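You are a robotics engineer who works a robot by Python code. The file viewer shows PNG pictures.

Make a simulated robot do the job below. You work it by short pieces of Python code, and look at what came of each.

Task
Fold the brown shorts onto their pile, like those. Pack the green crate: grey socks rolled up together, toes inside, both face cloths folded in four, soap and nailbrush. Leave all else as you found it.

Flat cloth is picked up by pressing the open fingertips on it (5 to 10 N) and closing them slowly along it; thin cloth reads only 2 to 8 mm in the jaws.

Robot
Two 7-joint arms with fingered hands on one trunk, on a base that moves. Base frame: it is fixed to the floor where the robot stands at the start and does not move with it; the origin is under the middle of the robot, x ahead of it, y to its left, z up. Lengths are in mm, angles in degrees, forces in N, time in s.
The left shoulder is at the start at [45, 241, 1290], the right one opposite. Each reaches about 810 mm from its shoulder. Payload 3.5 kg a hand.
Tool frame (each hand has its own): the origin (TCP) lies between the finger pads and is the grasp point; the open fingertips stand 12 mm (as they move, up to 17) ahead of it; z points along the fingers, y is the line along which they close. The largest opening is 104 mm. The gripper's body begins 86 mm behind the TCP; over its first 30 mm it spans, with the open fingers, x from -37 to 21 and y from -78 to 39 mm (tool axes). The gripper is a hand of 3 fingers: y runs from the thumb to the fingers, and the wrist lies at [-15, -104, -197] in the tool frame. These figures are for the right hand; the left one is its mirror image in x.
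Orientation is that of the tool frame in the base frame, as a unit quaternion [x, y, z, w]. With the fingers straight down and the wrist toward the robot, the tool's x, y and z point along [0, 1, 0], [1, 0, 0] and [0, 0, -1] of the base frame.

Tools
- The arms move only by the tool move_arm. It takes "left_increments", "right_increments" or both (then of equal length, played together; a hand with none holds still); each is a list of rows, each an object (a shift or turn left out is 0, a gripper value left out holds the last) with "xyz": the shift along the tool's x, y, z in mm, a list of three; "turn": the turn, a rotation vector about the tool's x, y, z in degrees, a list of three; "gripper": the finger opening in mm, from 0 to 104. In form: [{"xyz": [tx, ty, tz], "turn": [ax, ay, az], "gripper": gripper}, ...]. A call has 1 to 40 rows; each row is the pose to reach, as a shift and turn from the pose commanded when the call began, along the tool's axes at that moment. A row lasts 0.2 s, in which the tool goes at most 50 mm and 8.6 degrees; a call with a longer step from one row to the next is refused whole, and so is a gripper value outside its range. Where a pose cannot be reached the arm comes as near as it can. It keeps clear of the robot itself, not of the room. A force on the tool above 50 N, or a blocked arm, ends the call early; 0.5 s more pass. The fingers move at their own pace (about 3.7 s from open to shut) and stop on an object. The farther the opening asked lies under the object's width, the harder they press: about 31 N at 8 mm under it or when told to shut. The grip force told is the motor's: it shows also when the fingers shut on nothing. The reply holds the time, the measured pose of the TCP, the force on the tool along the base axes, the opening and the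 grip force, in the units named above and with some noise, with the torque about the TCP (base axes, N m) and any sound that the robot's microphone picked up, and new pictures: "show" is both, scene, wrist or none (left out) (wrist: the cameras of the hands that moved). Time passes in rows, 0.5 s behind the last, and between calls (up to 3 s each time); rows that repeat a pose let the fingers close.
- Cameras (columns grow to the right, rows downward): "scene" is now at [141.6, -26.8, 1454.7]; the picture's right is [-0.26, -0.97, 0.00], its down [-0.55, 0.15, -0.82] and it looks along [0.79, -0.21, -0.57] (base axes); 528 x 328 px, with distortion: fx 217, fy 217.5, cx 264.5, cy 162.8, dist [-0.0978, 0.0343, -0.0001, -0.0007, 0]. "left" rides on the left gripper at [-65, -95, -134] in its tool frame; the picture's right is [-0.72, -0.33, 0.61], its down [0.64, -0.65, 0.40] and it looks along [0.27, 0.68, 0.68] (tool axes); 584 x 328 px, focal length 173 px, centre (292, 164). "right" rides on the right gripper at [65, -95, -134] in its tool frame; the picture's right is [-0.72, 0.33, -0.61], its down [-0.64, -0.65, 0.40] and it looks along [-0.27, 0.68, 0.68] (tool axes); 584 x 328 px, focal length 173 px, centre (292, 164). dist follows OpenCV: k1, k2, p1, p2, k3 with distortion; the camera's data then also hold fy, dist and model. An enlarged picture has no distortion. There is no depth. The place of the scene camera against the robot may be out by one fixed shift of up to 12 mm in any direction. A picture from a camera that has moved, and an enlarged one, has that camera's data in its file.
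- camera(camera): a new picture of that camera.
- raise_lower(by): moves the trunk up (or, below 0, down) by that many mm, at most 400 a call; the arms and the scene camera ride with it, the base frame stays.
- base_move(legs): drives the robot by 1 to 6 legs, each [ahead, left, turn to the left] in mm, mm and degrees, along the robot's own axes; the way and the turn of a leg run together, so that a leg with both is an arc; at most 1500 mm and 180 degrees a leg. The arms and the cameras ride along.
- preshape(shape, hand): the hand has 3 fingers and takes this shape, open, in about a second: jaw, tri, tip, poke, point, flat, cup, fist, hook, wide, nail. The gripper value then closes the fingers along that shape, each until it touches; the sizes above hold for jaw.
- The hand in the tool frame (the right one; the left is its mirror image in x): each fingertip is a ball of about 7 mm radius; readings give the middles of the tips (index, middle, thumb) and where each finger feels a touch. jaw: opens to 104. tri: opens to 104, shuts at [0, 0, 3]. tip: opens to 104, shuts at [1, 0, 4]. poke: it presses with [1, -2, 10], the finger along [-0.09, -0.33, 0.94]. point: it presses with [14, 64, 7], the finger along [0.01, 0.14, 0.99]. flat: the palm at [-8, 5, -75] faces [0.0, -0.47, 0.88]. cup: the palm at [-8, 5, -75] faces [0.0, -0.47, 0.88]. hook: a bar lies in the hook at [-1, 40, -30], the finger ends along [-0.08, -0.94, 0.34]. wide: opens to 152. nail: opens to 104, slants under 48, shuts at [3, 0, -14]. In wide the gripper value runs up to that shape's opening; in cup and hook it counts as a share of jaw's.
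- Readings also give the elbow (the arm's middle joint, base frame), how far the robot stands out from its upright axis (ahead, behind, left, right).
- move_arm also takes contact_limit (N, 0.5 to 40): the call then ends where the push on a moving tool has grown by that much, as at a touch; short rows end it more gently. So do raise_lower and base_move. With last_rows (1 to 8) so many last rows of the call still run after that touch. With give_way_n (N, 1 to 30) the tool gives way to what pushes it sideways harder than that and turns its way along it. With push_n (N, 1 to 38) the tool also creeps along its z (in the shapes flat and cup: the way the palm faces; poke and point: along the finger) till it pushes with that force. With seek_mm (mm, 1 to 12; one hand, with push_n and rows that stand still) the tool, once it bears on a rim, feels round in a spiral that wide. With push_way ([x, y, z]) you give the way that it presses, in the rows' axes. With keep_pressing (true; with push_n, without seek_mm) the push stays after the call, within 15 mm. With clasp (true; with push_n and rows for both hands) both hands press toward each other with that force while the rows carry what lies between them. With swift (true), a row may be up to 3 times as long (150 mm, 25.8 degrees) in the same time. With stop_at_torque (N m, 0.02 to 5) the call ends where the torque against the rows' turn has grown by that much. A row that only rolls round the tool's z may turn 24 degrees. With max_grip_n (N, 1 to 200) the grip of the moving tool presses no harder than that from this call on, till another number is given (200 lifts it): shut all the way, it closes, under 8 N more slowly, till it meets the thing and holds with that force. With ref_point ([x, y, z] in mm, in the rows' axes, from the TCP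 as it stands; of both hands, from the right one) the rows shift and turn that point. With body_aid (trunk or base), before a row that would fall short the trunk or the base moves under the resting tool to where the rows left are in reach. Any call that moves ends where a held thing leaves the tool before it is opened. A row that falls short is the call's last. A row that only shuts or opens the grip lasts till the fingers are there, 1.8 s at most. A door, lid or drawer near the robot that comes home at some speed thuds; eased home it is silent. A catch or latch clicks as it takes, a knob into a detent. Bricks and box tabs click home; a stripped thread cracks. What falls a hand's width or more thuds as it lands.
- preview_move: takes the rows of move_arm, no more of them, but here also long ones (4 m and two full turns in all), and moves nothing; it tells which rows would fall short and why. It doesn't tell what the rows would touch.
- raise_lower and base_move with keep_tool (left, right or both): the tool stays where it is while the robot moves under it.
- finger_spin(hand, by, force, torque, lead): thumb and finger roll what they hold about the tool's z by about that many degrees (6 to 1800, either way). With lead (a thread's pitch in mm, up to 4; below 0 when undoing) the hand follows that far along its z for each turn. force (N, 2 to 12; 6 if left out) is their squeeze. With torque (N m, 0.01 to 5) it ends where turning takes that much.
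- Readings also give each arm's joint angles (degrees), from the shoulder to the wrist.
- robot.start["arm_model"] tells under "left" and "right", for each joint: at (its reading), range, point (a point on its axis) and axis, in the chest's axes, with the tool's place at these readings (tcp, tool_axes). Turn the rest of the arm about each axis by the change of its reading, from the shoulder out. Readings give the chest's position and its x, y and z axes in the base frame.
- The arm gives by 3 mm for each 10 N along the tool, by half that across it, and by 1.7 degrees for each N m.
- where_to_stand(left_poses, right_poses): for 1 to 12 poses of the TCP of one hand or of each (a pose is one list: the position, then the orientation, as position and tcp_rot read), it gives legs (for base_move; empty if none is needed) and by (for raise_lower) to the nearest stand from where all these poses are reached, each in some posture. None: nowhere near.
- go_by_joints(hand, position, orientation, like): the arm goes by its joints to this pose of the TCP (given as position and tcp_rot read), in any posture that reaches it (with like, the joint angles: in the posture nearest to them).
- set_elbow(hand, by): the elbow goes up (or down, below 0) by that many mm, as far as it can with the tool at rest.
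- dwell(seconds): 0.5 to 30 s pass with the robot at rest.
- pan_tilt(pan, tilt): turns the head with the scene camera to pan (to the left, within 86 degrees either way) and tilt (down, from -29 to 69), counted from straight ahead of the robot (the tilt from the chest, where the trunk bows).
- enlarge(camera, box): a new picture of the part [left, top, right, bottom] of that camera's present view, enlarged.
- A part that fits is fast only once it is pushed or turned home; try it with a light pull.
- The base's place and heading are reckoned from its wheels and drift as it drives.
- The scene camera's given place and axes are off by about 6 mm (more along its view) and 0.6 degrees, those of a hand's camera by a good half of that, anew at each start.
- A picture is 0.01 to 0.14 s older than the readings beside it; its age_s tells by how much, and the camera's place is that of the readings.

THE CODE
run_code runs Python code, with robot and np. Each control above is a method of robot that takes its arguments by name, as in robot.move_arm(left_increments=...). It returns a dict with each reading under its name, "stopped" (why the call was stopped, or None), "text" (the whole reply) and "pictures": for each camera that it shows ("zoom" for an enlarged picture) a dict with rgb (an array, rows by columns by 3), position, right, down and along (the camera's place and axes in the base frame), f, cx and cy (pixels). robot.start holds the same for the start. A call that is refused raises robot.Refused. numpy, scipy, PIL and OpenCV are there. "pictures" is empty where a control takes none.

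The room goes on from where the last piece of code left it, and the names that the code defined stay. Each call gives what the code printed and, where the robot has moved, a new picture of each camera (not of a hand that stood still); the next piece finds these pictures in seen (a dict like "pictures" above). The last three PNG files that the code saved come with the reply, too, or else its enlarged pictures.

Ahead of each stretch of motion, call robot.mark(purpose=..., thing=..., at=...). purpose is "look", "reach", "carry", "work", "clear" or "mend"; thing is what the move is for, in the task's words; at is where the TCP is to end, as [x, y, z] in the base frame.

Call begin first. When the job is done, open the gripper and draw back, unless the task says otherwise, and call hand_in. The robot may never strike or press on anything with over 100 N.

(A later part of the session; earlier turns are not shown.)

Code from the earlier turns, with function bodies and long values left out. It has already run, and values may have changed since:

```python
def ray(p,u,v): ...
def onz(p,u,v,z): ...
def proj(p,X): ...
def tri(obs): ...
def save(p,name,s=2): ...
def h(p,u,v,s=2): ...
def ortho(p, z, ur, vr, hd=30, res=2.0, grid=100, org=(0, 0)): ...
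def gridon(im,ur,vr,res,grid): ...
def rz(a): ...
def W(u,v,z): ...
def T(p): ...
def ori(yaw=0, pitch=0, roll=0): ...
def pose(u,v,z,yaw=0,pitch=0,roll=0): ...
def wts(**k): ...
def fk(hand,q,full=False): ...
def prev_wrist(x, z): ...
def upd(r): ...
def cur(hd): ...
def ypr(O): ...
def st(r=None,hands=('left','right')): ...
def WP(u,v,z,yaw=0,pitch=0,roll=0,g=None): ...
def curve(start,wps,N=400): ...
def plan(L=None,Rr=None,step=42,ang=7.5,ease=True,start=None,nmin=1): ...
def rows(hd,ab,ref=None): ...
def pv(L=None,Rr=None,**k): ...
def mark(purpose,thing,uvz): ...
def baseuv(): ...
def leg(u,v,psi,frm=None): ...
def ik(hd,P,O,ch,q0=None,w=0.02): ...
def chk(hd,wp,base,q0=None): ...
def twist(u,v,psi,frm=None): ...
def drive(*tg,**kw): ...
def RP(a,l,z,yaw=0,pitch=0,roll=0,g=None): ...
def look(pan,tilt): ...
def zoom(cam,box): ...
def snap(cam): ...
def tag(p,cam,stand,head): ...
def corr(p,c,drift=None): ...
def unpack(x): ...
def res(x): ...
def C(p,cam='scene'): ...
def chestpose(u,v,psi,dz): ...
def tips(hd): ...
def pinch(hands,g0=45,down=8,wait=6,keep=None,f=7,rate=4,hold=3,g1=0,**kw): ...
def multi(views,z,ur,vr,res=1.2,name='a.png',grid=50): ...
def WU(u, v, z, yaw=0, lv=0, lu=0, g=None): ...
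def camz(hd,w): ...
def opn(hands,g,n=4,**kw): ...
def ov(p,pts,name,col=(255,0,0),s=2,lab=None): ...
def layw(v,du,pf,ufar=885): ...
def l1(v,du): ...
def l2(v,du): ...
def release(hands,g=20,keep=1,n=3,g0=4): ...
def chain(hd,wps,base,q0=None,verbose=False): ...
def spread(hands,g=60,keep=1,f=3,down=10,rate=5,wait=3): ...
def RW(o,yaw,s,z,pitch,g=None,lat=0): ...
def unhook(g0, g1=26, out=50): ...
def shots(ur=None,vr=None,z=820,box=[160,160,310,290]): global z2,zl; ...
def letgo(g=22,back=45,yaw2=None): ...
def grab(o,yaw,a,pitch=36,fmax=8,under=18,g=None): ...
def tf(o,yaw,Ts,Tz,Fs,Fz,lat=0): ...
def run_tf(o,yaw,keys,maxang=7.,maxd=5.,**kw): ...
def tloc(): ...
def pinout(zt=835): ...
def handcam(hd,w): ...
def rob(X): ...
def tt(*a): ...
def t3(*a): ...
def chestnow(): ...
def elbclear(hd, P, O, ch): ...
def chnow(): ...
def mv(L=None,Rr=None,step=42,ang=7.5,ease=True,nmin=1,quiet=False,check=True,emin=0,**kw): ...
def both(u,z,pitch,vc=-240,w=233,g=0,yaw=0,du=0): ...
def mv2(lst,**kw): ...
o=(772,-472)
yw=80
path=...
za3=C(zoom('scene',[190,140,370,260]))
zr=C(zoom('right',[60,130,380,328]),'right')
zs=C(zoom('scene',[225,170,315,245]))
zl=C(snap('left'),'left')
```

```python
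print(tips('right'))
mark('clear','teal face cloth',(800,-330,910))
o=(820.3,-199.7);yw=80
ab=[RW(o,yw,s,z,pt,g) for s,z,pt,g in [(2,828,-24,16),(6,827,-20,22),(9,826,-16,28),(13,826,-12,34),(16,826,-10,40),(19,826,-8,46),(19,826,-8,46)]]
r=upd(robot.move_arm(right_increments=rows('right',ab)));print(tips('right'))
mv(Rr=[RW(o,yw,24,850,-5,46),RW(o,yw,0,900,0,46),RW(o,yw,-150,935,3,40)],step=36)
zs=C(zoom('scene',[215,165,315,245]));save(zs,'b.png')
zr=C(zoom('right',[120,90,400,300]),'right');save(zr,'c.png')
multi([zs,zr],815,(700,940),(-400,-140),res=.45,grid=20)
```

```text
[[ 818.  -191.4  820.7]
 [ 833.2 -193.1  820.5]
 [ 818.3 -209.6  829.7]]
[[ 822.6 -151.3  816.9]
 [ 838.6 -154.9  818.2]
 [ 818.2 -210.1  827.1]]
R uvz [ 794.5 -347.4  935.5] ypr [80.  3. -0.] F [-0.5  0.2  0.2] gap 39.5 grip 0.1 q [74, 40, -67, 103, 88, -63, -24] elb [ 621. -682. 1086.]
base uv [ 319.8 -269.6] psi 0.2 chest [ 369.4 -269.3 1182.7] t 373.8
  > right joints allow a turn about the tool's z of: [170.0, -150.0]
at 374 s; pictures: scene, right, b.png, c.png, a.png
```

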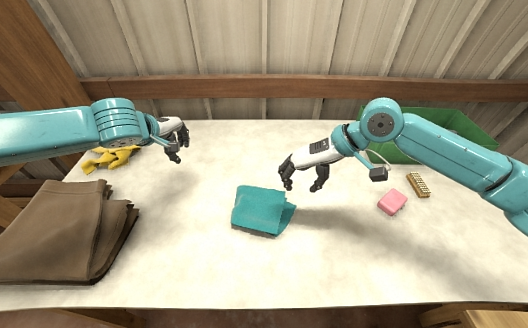

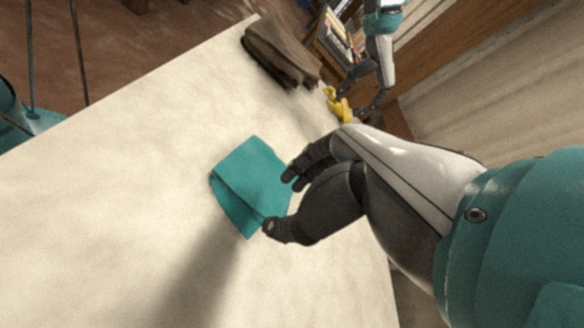

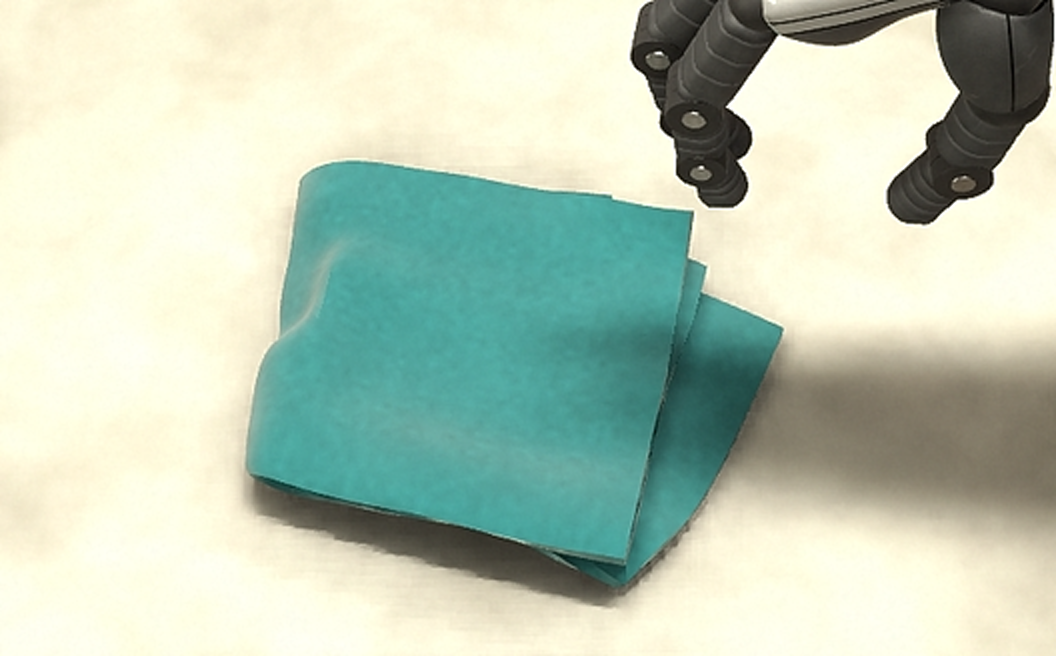

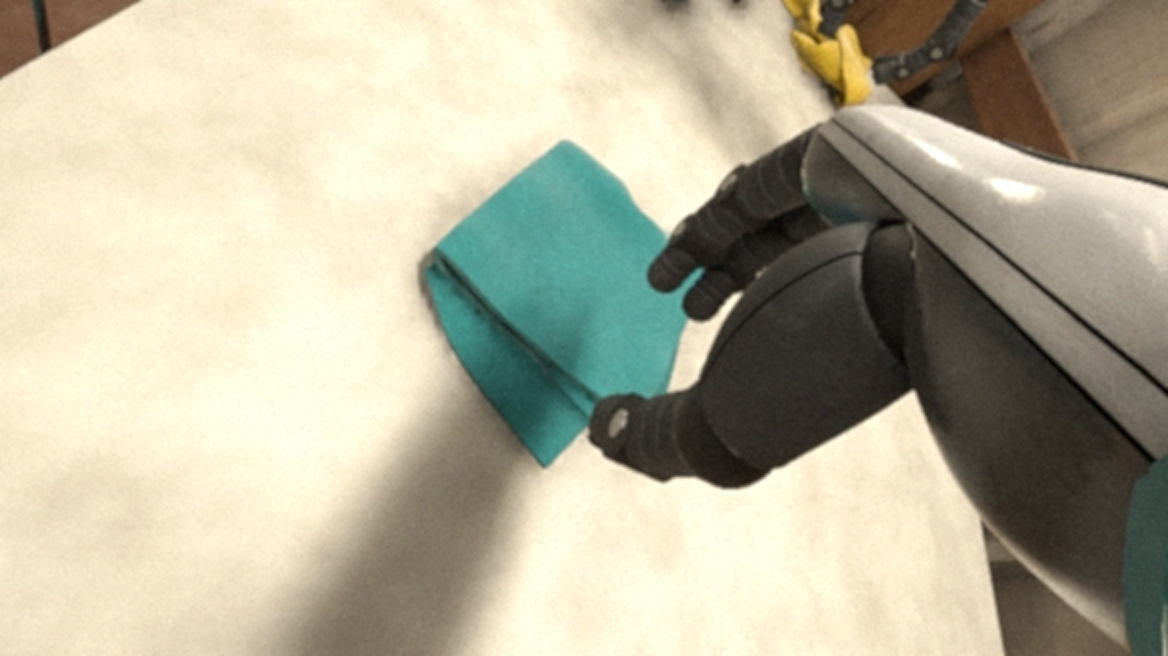

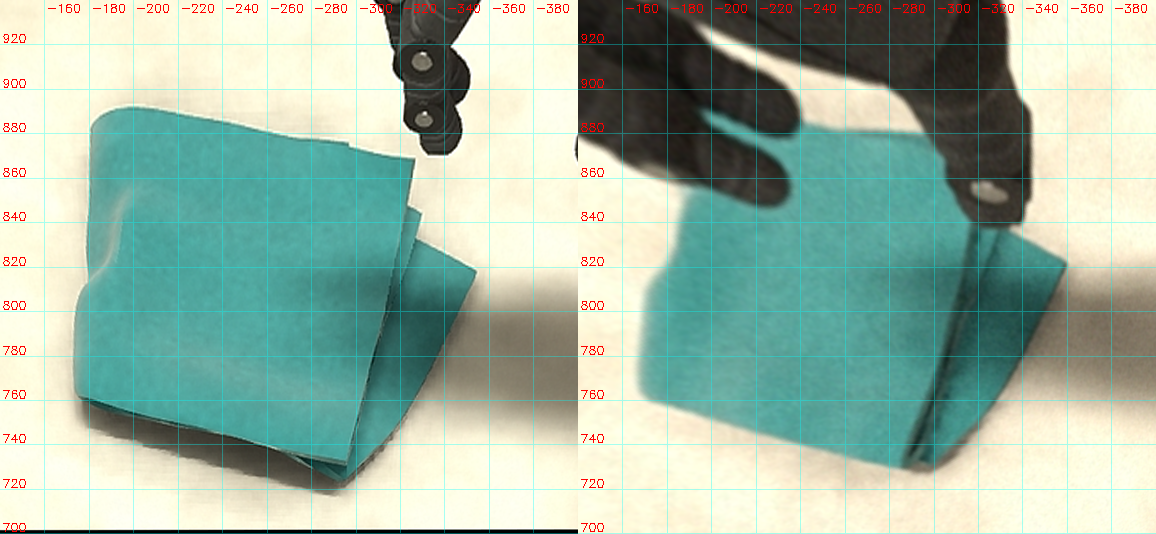

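```python
zr=C(zoom('right',[195,160,295,245]),'right');save(zr,'c.png')
zs2=C(zoom('scene',[258,188,308,243]));save(zs2,'b.png')
```

```text
at 374 s; pictures: c.png, b.png
```

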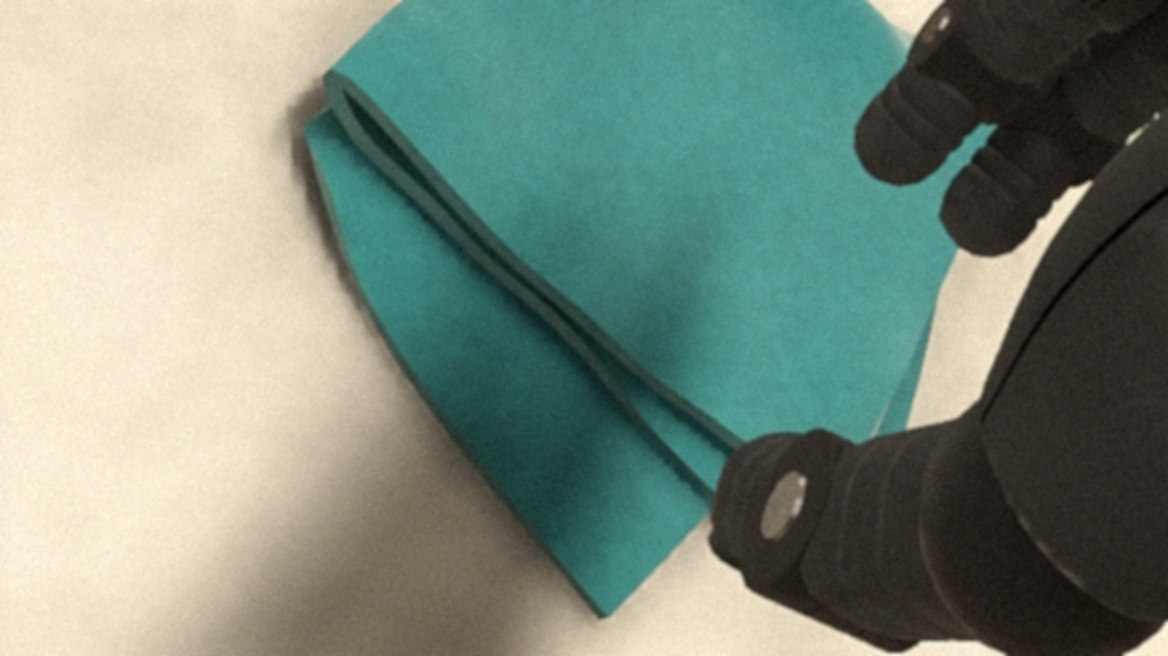

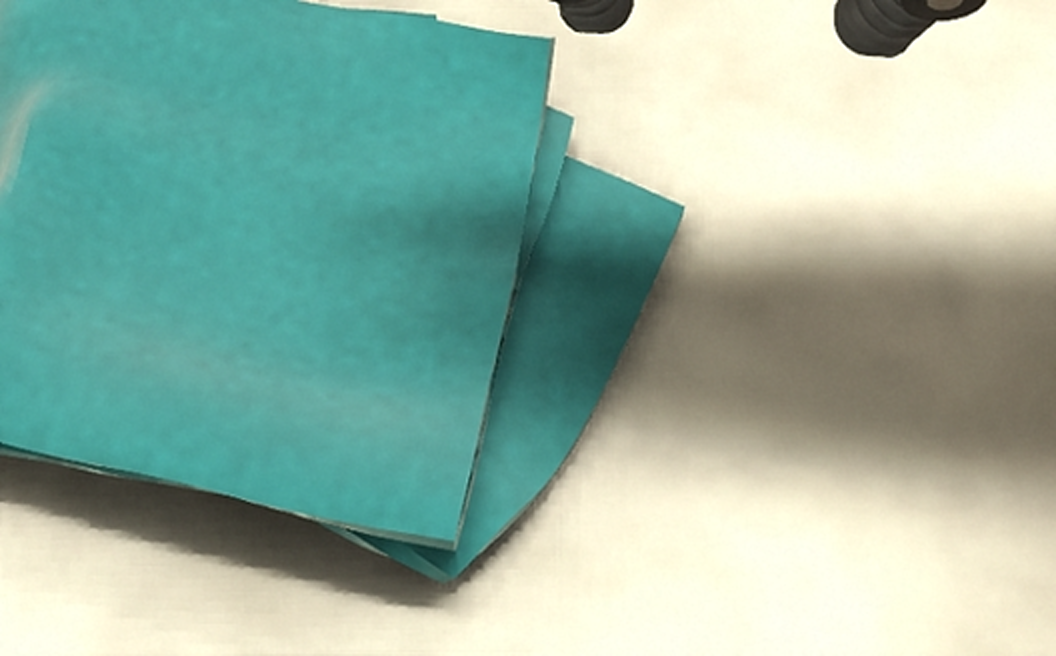

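```python
print(t3(h(zr,335,73),h(zs2,457,540)),t3(h(zr,605,612),h(zs2,684,207)),t3(h(zr,305,128),h(zs2,445,581)))
def curve3(pa,pts_a,pb,pts_b,zs=np.arange(798,845,.5)):
    # for each point in view a, the height at which it meets the polyline in view b
    out=[]
    Pb=np.array([h(pb,*q)[1:] for q in pts_b]);tt=np.linspace(0,len(Pb)-1,300);Pb=np.c_[np.interp(tt,range(len(Pb)),Pb[:,0]),np.interp(tt,range(len(Pb)),Pb[:,1])]
    for q in pts_a:
        X=np.array([onz(*h(pa,*q),z) for z in zs]);uv=proj(pb,X)
        d=np.linalg.norm(uv[:,None]-Pb[None],axis=2).min(1);i=d.argmin();out.append(np.r_[T(X[i]),d[i]].round(1))
    return np.array(out)
print(curve3(zr,[(400,130),(470,210),(560,290),(640,362),(740,438)],zs2,[(457,540),(480,420),(500,335),(522,245),(553,38)]))
print(curve3(zr,[(340,240),(400,355),(500,490)],zs2,[(445,581),(530,500),(575,445),(625,335),(684,207)]))
```

```text
(array([ 728.4, -294.5,  827.6]), [1.8, 1.8]) (array([ 826.2, -356.2,  804.1]), [0.9, 0.9]) (array([ 731.1, -293.4,  802.1]), [1.4, 1.4])
[[ 744.6 -299.7  832.     0.4]
 [ 764.2 -304.   825.5    0.3]
 [ 787.  -310.2  825.5    0.3]
 [ 808.6 -315.4  824.     0.4]
 [ 835.1 -320.3  824.     0.6]]
[[ 747.  -316.8  816.     0.2]
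 [ 767.9 -328.8  809.     0.2]
 [ 797.4 -342.9  805.5    0.2]]
at 374 s; pictures: none, as the robot has not moved
```

```python
def tf_rows(o,yaw,keys,maxang=7.,maxd=4.5,shut=0):
    keys=np.array(keys,float);ab=[]
    for a,b in zip(keys[:-1],keys[1:]):
        tt=np.linspace(0,1,101);K=a+(b-a)*tt[:,None]
        an=np.degrees(np.arctan2(K[:,3]-K[:,1],K[:,2]-K[:,0]));dd=np.hypot(K[:,3]-K[:,1],K[:,2]-K[:,0])
        s=np.r_[0,np.cumsum(np.maximum.reduce([abs(np.diff(an))/maxang,abs(np.diff(dd))/maxd,np.hypot(np.diff(K[:,0]),np.diff(K[:,1]))/18,np.full(100,.005)]))]
        n=int(np.ceil(s[-1]))
        for t in np.interp(np.arange(1,n+1)/n*s[-1],s,tt): ab.append(tf(o,yaw,*(a+(b-a)*t)))
    ab+=[(ab[-1][0],ab[-1][1],0)]*shut
    return ab
def play(L=None,Rr=None,quiet=False,**kw):
    inc={hd+'_increments':rows(hd,a) for hd,a in (('left',L),('right',Rr)) if a}
    t=robot.preview_move(**inc)['text']
    if 'fall short' in t: raise RuntimeError('NOT RUN: '+t)
    for hd,a in (('left',L),('right',Rr)):
        if a:
            e=min(elbclear(hd,p,O,chnow()) for p,O,g in a)
            if e<0: raise RuntimeError(f'NOT RUN: elbow {e}')
    r=upd(robot.move_arm(**inc,**kw))
    if not quiet or r['stopped'] or 'leant' in r['text']: st(r,[hd for hd,a in (('left',L),('right',Rr)) if a])
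    return r
mark('mend','teal face cloth',(803,-290,822))
o=(797,-312.5);yw=77
k0=[-13,817,36,830]
w=tf(o,yw,*k0);print(T(w[0]),ypr(w[1]),w[2])
mv(Rr=[tf(o,yw,-18,850,31,863),w],L=[WP(880,20,965,-5,8,0,39),WP(850,70,975,-5,8,0,34)],step=30)
print(tips('right'))
zr=C(zoom('right',[190,130,350,270]),'right');save(zr,'c.png')
zs2=C(zoom('scene',[228,170,328,243]));save(zs2,'b.png')
```

```text
[ 799.4 -302.2  826.9] [77.  14.9 -0. ] 36.695167422546305
L uvz [850.1  70.4 975.4] ypr [-5.  8. -0.] F [-0.1 -0.3 -0.2] gap 33.8 grip 0.0 q [104, 75, -101, 116, 56, -50, 49] elb [ 493.  256. 1185.]
R uvz [ 799.7 -300.7  826.6] ypr [77. 15.  0.] F [-0.2 -1.7  0.6] gap 36.4 grip 0.0 q [58, 35, -69, 94, 85, -42, -36] elb [ 596. -660. 1016.]
base uv [ 319.8 -269.6] psi 0.2 chest [ 369.5 -269.4 1182.7] t 375.6
  > left joints allow a turn about the tool's z of: [190.0, -140.0]
  > right joints allow a turn about the tool's z of: [130.0, -150.0]
[[ 800.  -274.6  829.3]
 [ 816.1 -278.2  829.2]
 [ 793.6 -324.5  817.2]]
at 376 s; pictures: scene, right, left, c.png, b.png
```

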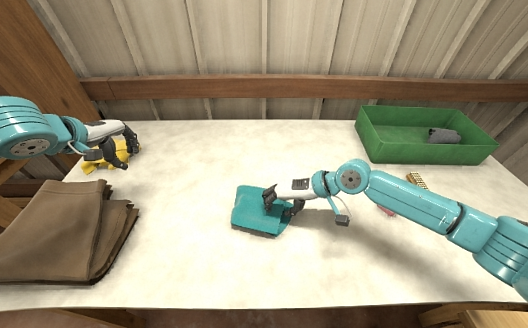

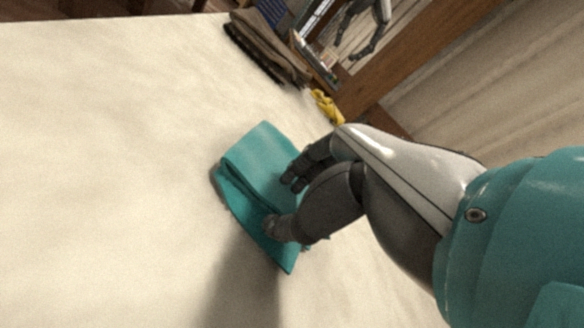

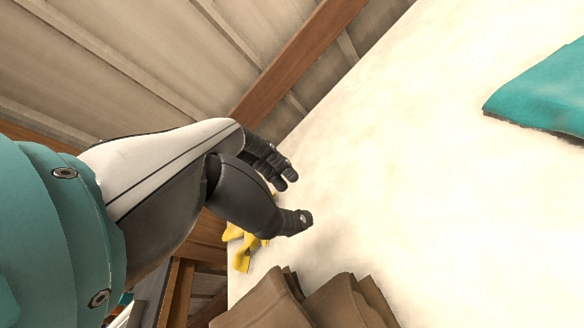

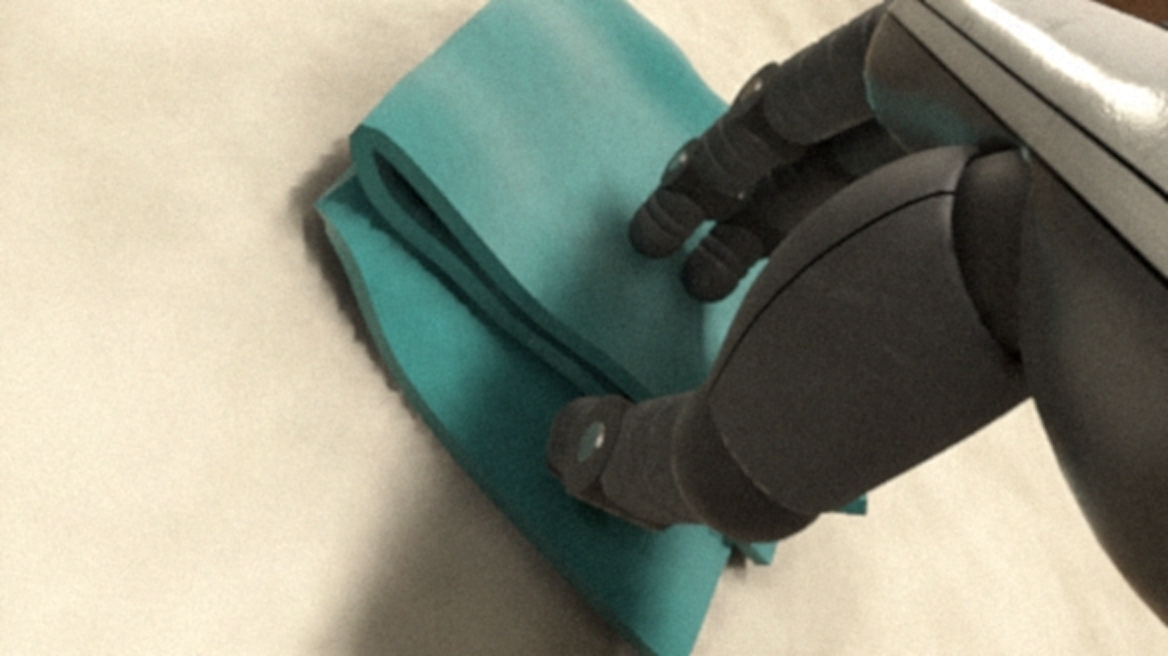

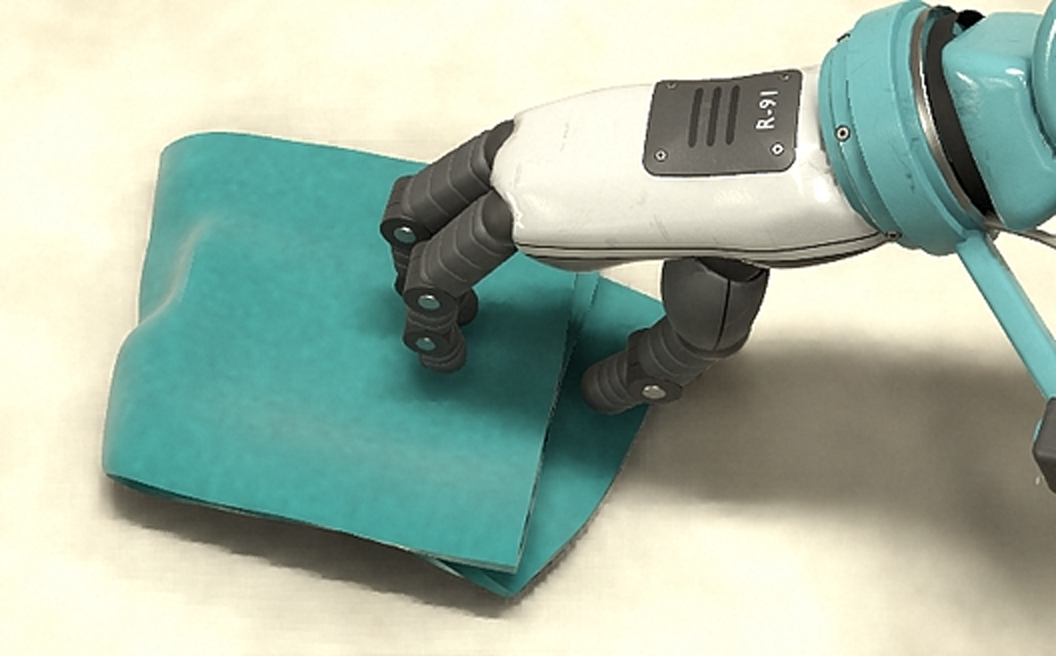

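```python
ab=tf_rows(o,yw,[k0,[-4,816,35,826],[8,817,31,826],[14,818,28,826]],shut=3)
play(Rr=ab,max_grip_n=15);print(tips('right'))
zr=C(zoom('right',[190,130,350,270]),'right');save(zr,'c.png')
zs2=C(zoom('scene',[228,170,328,243]));save(zs2,'b.png')
```

```text
R uvz [ 800.9 -294.5  824.9] ypr [77. 30. -0.] F [-0.5 -3.1  0.8] gap 7.3 grip 14.8 q [46, 35, -58, 90, 104, -37, -63] elb [ 562. -661.  981.]
base uv [ 319.8 -269.6] psi 0.2 chest [ 369.4 -269.4 1182.7] t 378.5
  > right joints allow a turn about the tool's z of: [10.0, -150.0]
[[ 797.3 -281.3  826.6]
 [ 813.9 -289.2  825.8]
 [ 798.4 -298.   821.5]]
at 379 s; pictures: scene, right, c.png, b.png
```

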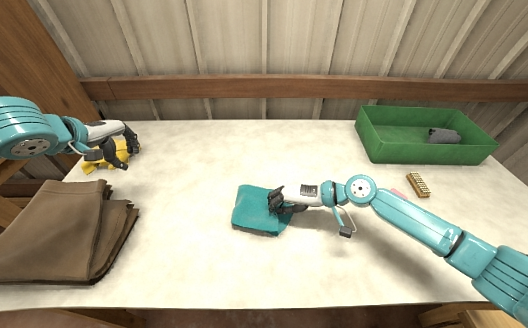

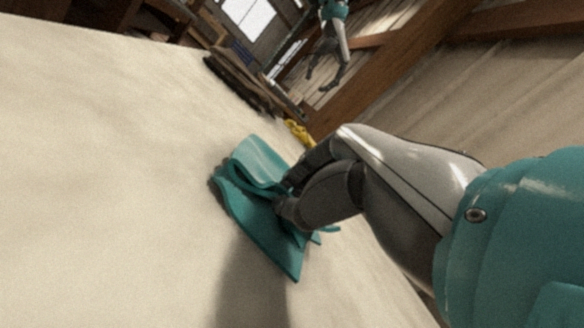

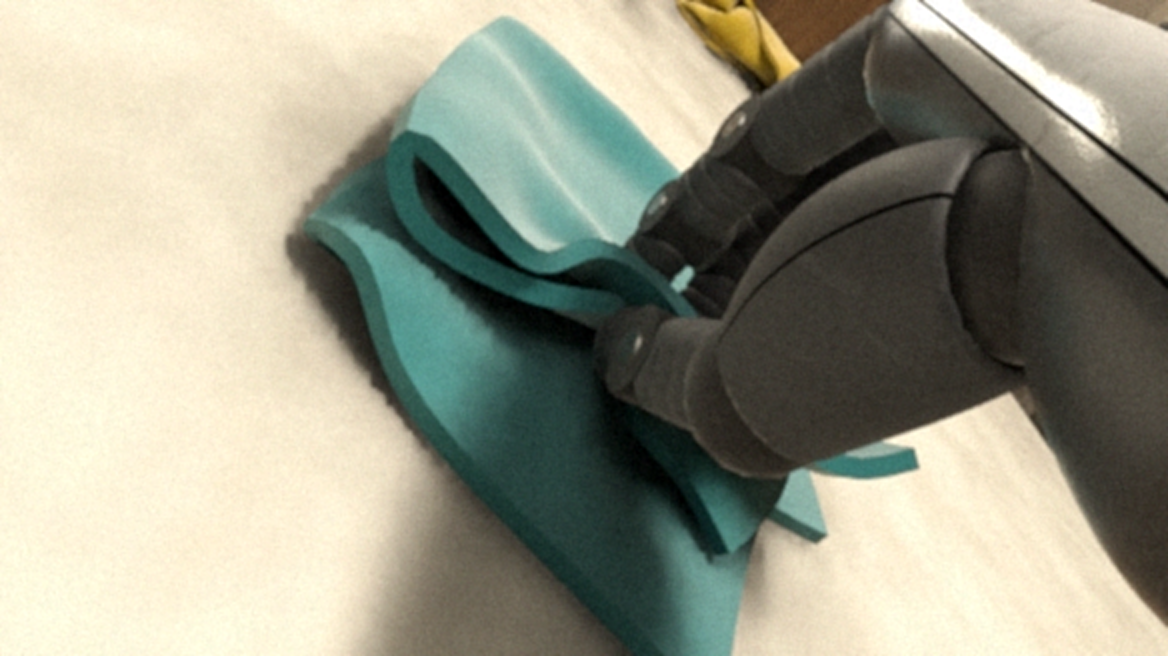

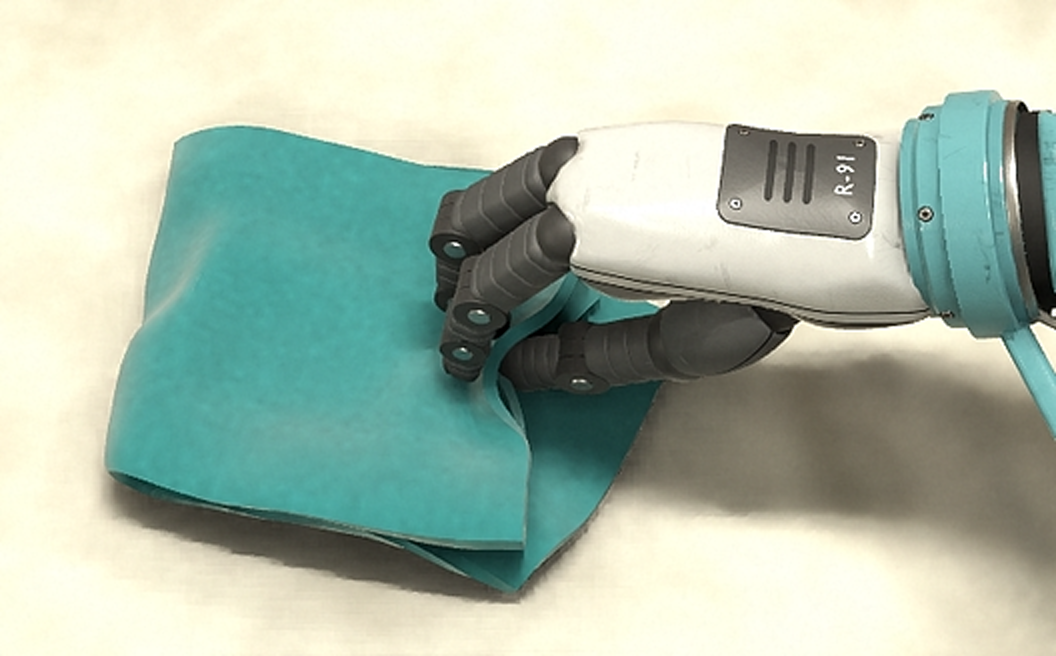

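```python
mark('mend','teal face cloth',(800,-340,1100))
path=[WP(806,-275,880,77,22,0,0),WP(812,-255,980,78,12,0,0),WP(802,-330,1100,80,5,0,0)]
mv(Rr=path,step=36,max_grip_n=20)
zs2=C(zoom('scene',[220,90,380,240]));save(zs2,'b.png')
zl=C(zoom('left',[400,0,584,200]),'left');save(zl,'a.png')
zr=C(zoom('right',[140,130,380,328]),'right');save(zr,'c.png')
```

```text
R uvz [ 802.9 -330.1 1100.4] ypr [80.  5.  0.] F [-0.4 -1.1 -0.3] gap 4.2 grip 20.4 q [92, 35, -61, 98, 101, -76, -16] elb [ 652. -661. 1166.]
base uv [ 319.8 -269.6] psi 0.2 chest [ 369.5 -269.2 1182.5] t 381.0
  > right joints allow a turn about the tool's z of: [210.0, -130.0]
at 382 s; pictures: scene, right, b.png, a.png, c.png
```

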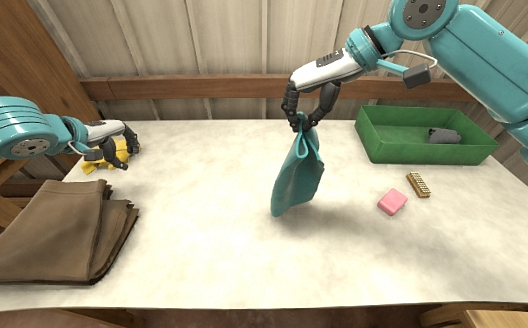

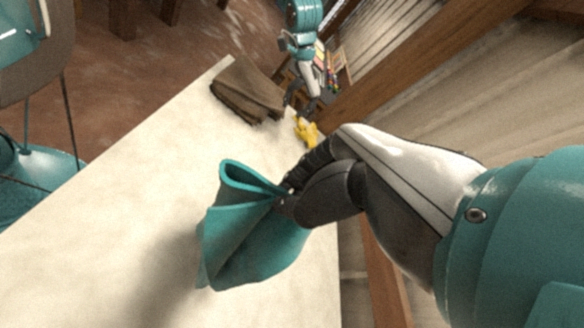

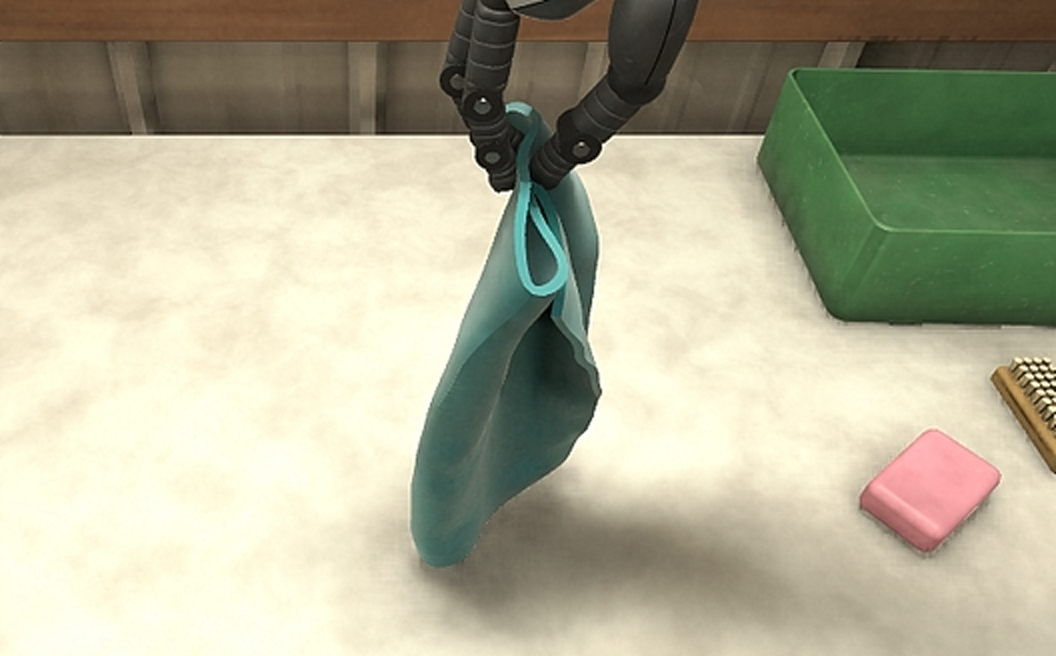

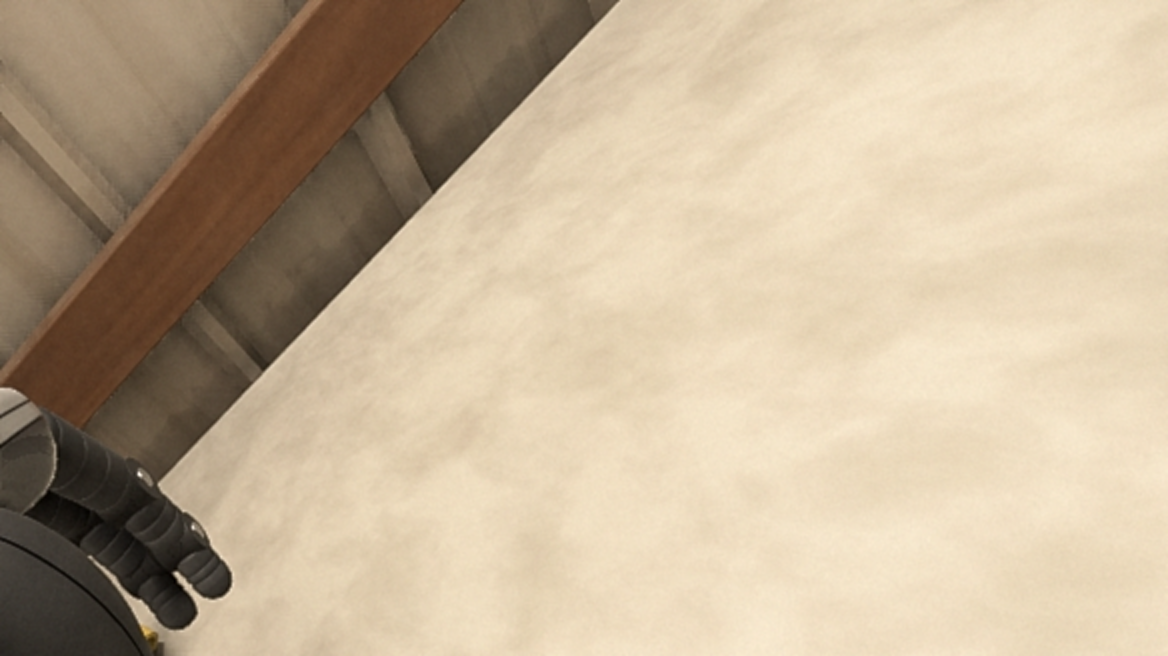

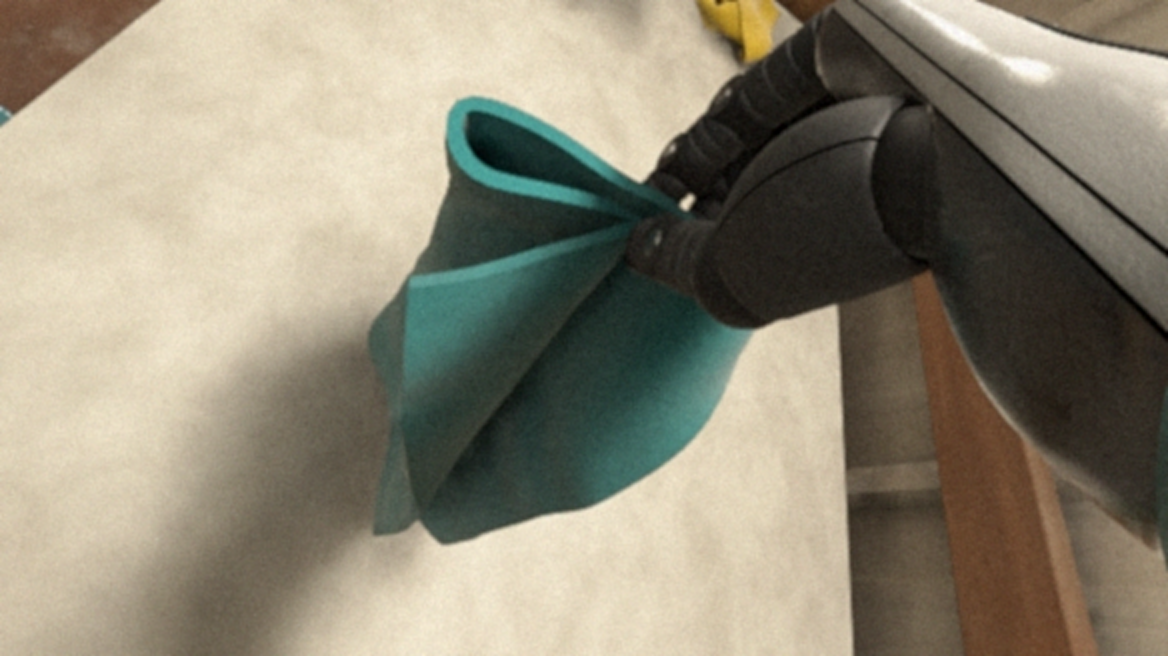

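```python
mark('mend','teal face cloth',(805,-135,826))
o=(775,-490);yw=85
path=[RW(o,yw,40,1110,3,0),RW(o,yw,0,1095,0,0),RW(o,yw,70,1055,0,0),RW(o,yw,150,1005,-3,0),RW(o,yw,255,918,-8,0),RW(o,yw,356,827,-12,0)]
mv(Rr=path,step=34)
zs=C(zoom('scene',[190,150,350,260]));save(zs,'b.png')
zr=C(zoom('right',[60,130,380,328]),'right');save(zr,'c.png')
```

```text
R uvz [ 804.7 -136.2  826. ] ypr [ 85. -12.   0.] F [-0.6  1.2  0.2] gap 2.3 grip 20.5 q [79, -10, -87, 53, 81, -61, -26] elb [ 666. -431. 1083.]
base uv [ 319.8 -269.6] psi 0.2 chest [ 369.4 -269.3 1182.8] t 386.6
  > right joints allow a turn about the tool's z of: [90.0, -20.0]
at 387 s; pictures: scene, right, b.png, c.png
```

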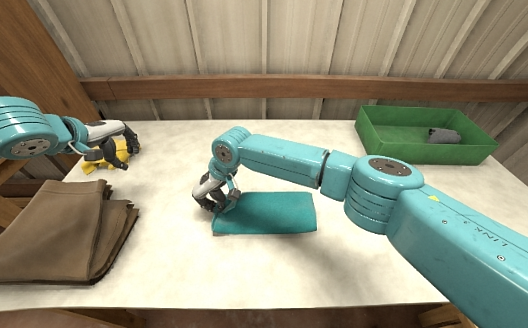

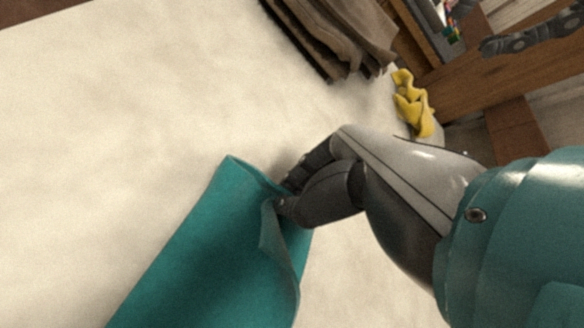

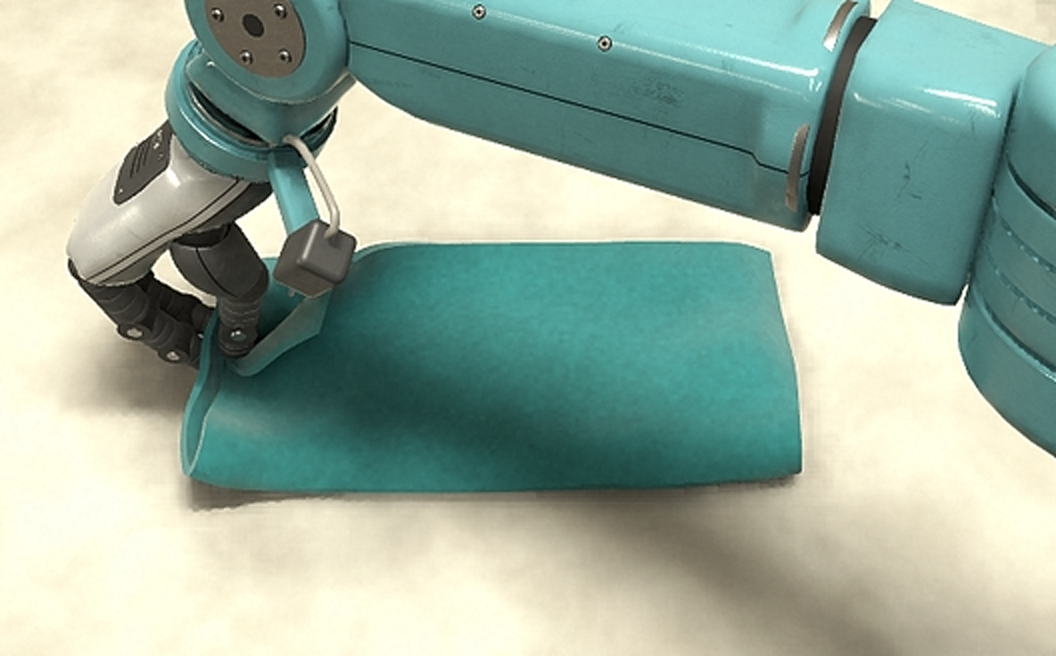

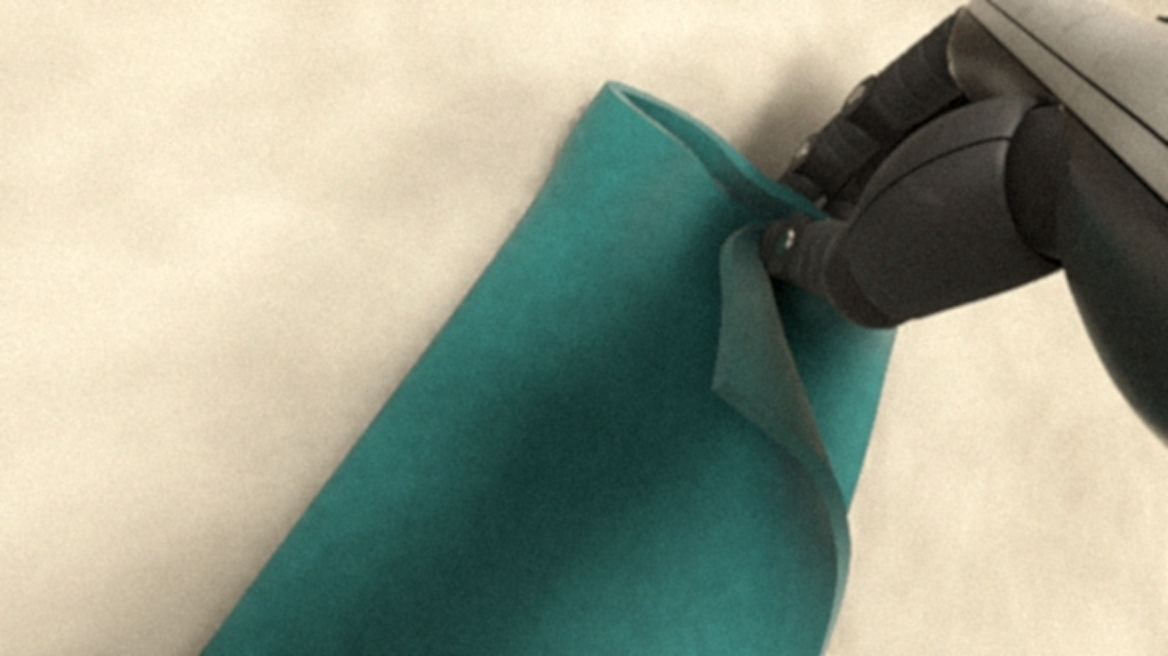

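```python
mark('clear','teal face cloth',(800,-400,930))
o=(804.7,-136.2);yw=85
ab=[RW(o,yw,s,z,pt,g) for s,z,pt,g in [(4,825,-10,12),(8,825,-8,18),(12,825,-6,24),(15,825,-5,30),(17,826,-4,34)]]
play(Rr=ab,quiet=True)
mv(Rr=[RW(o,yw,24,850,-3,34),RW(o,yw,10,900,0,34),RW(o,yw,-270,940,3,34)],step=38)
zs=C(zoom('scene',[190,150,350,260]));save(zs,'b.png')
zr=C(zoom('right',[120,90,400,328]),'right');save(zr,'c.png')
multi([zs,zr],810,(690,920),(-440,-80),res=.62,grid=20)
```

```text
R uvz [ 780.4 -404.5  939.2] ypr [85.  3.  0.] F [-1.  -0.5  0.4] gap 32.5 grip 0.0 q [78, 50, -73, 105, 101, -61, -37] elb [ 594. -724. 1114.]
base uv [ 319.8 -269.6] psi 0.2 chest [ 369.4 -269.4 1182.8] t 391.6
  > right joints allow a turn about the tool's z of: [180.0, -150.0]
at 392 s; pictures: scene, right, b.png, c.png, a.png
```

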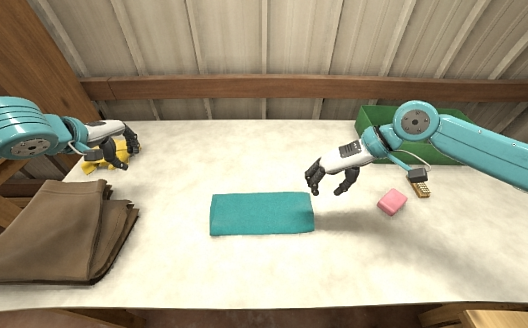

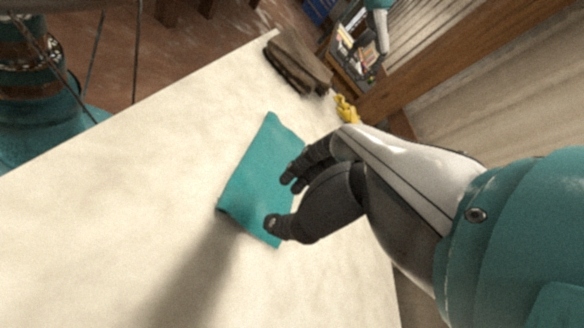

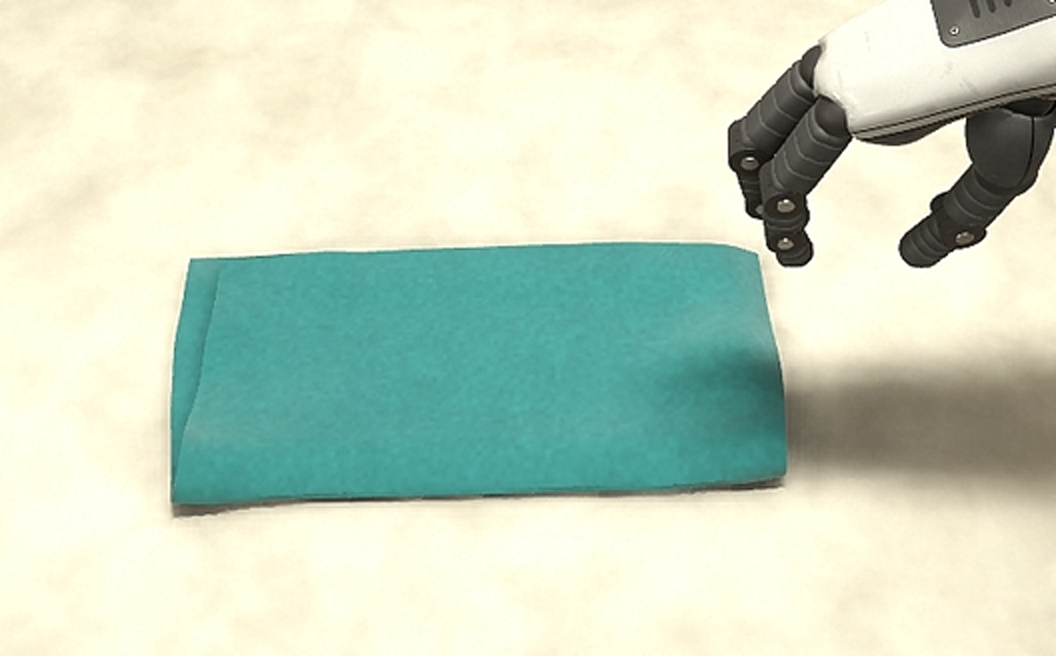

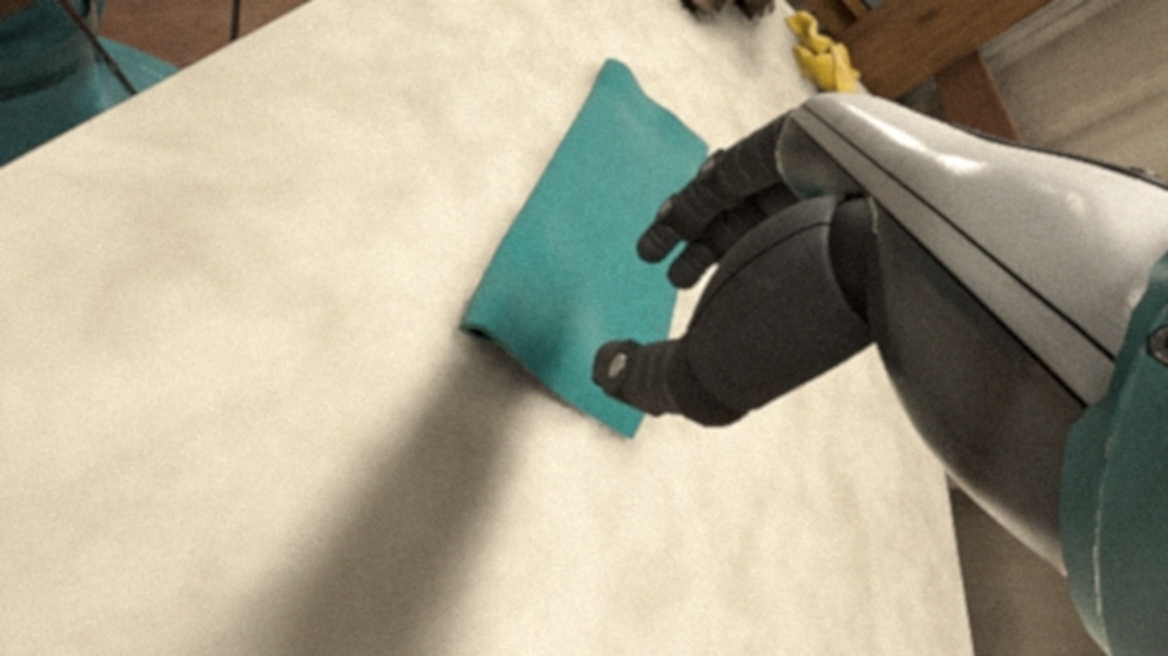

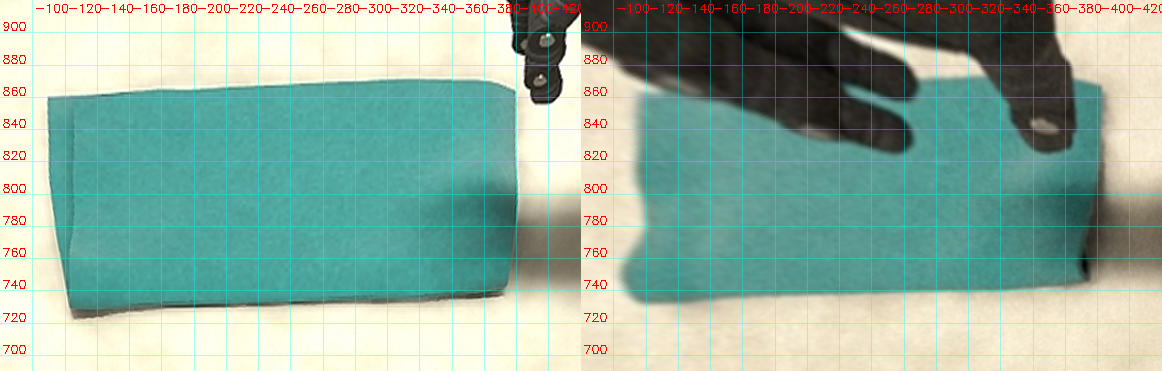

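```python
zr2=C(zoom('right',[205,180,295,260]),'right');save(zr2,'c.png')
zs2=C(zoom('scene',[275,183,335,238]));save(zs2,'b.png')
zl=C(snap('left'),'left');print(proj(zl,np.array([W(860,-115,805),W(860,-390,805)])))
zl2=C(zoom('left',[470,40,584,200]),'left');save(zl2,'a.png')
```

```text
[[463.9 151.3]
 [694.7 -28.2]]
at 392 s; pictures: c.png, b.png, a.png
```

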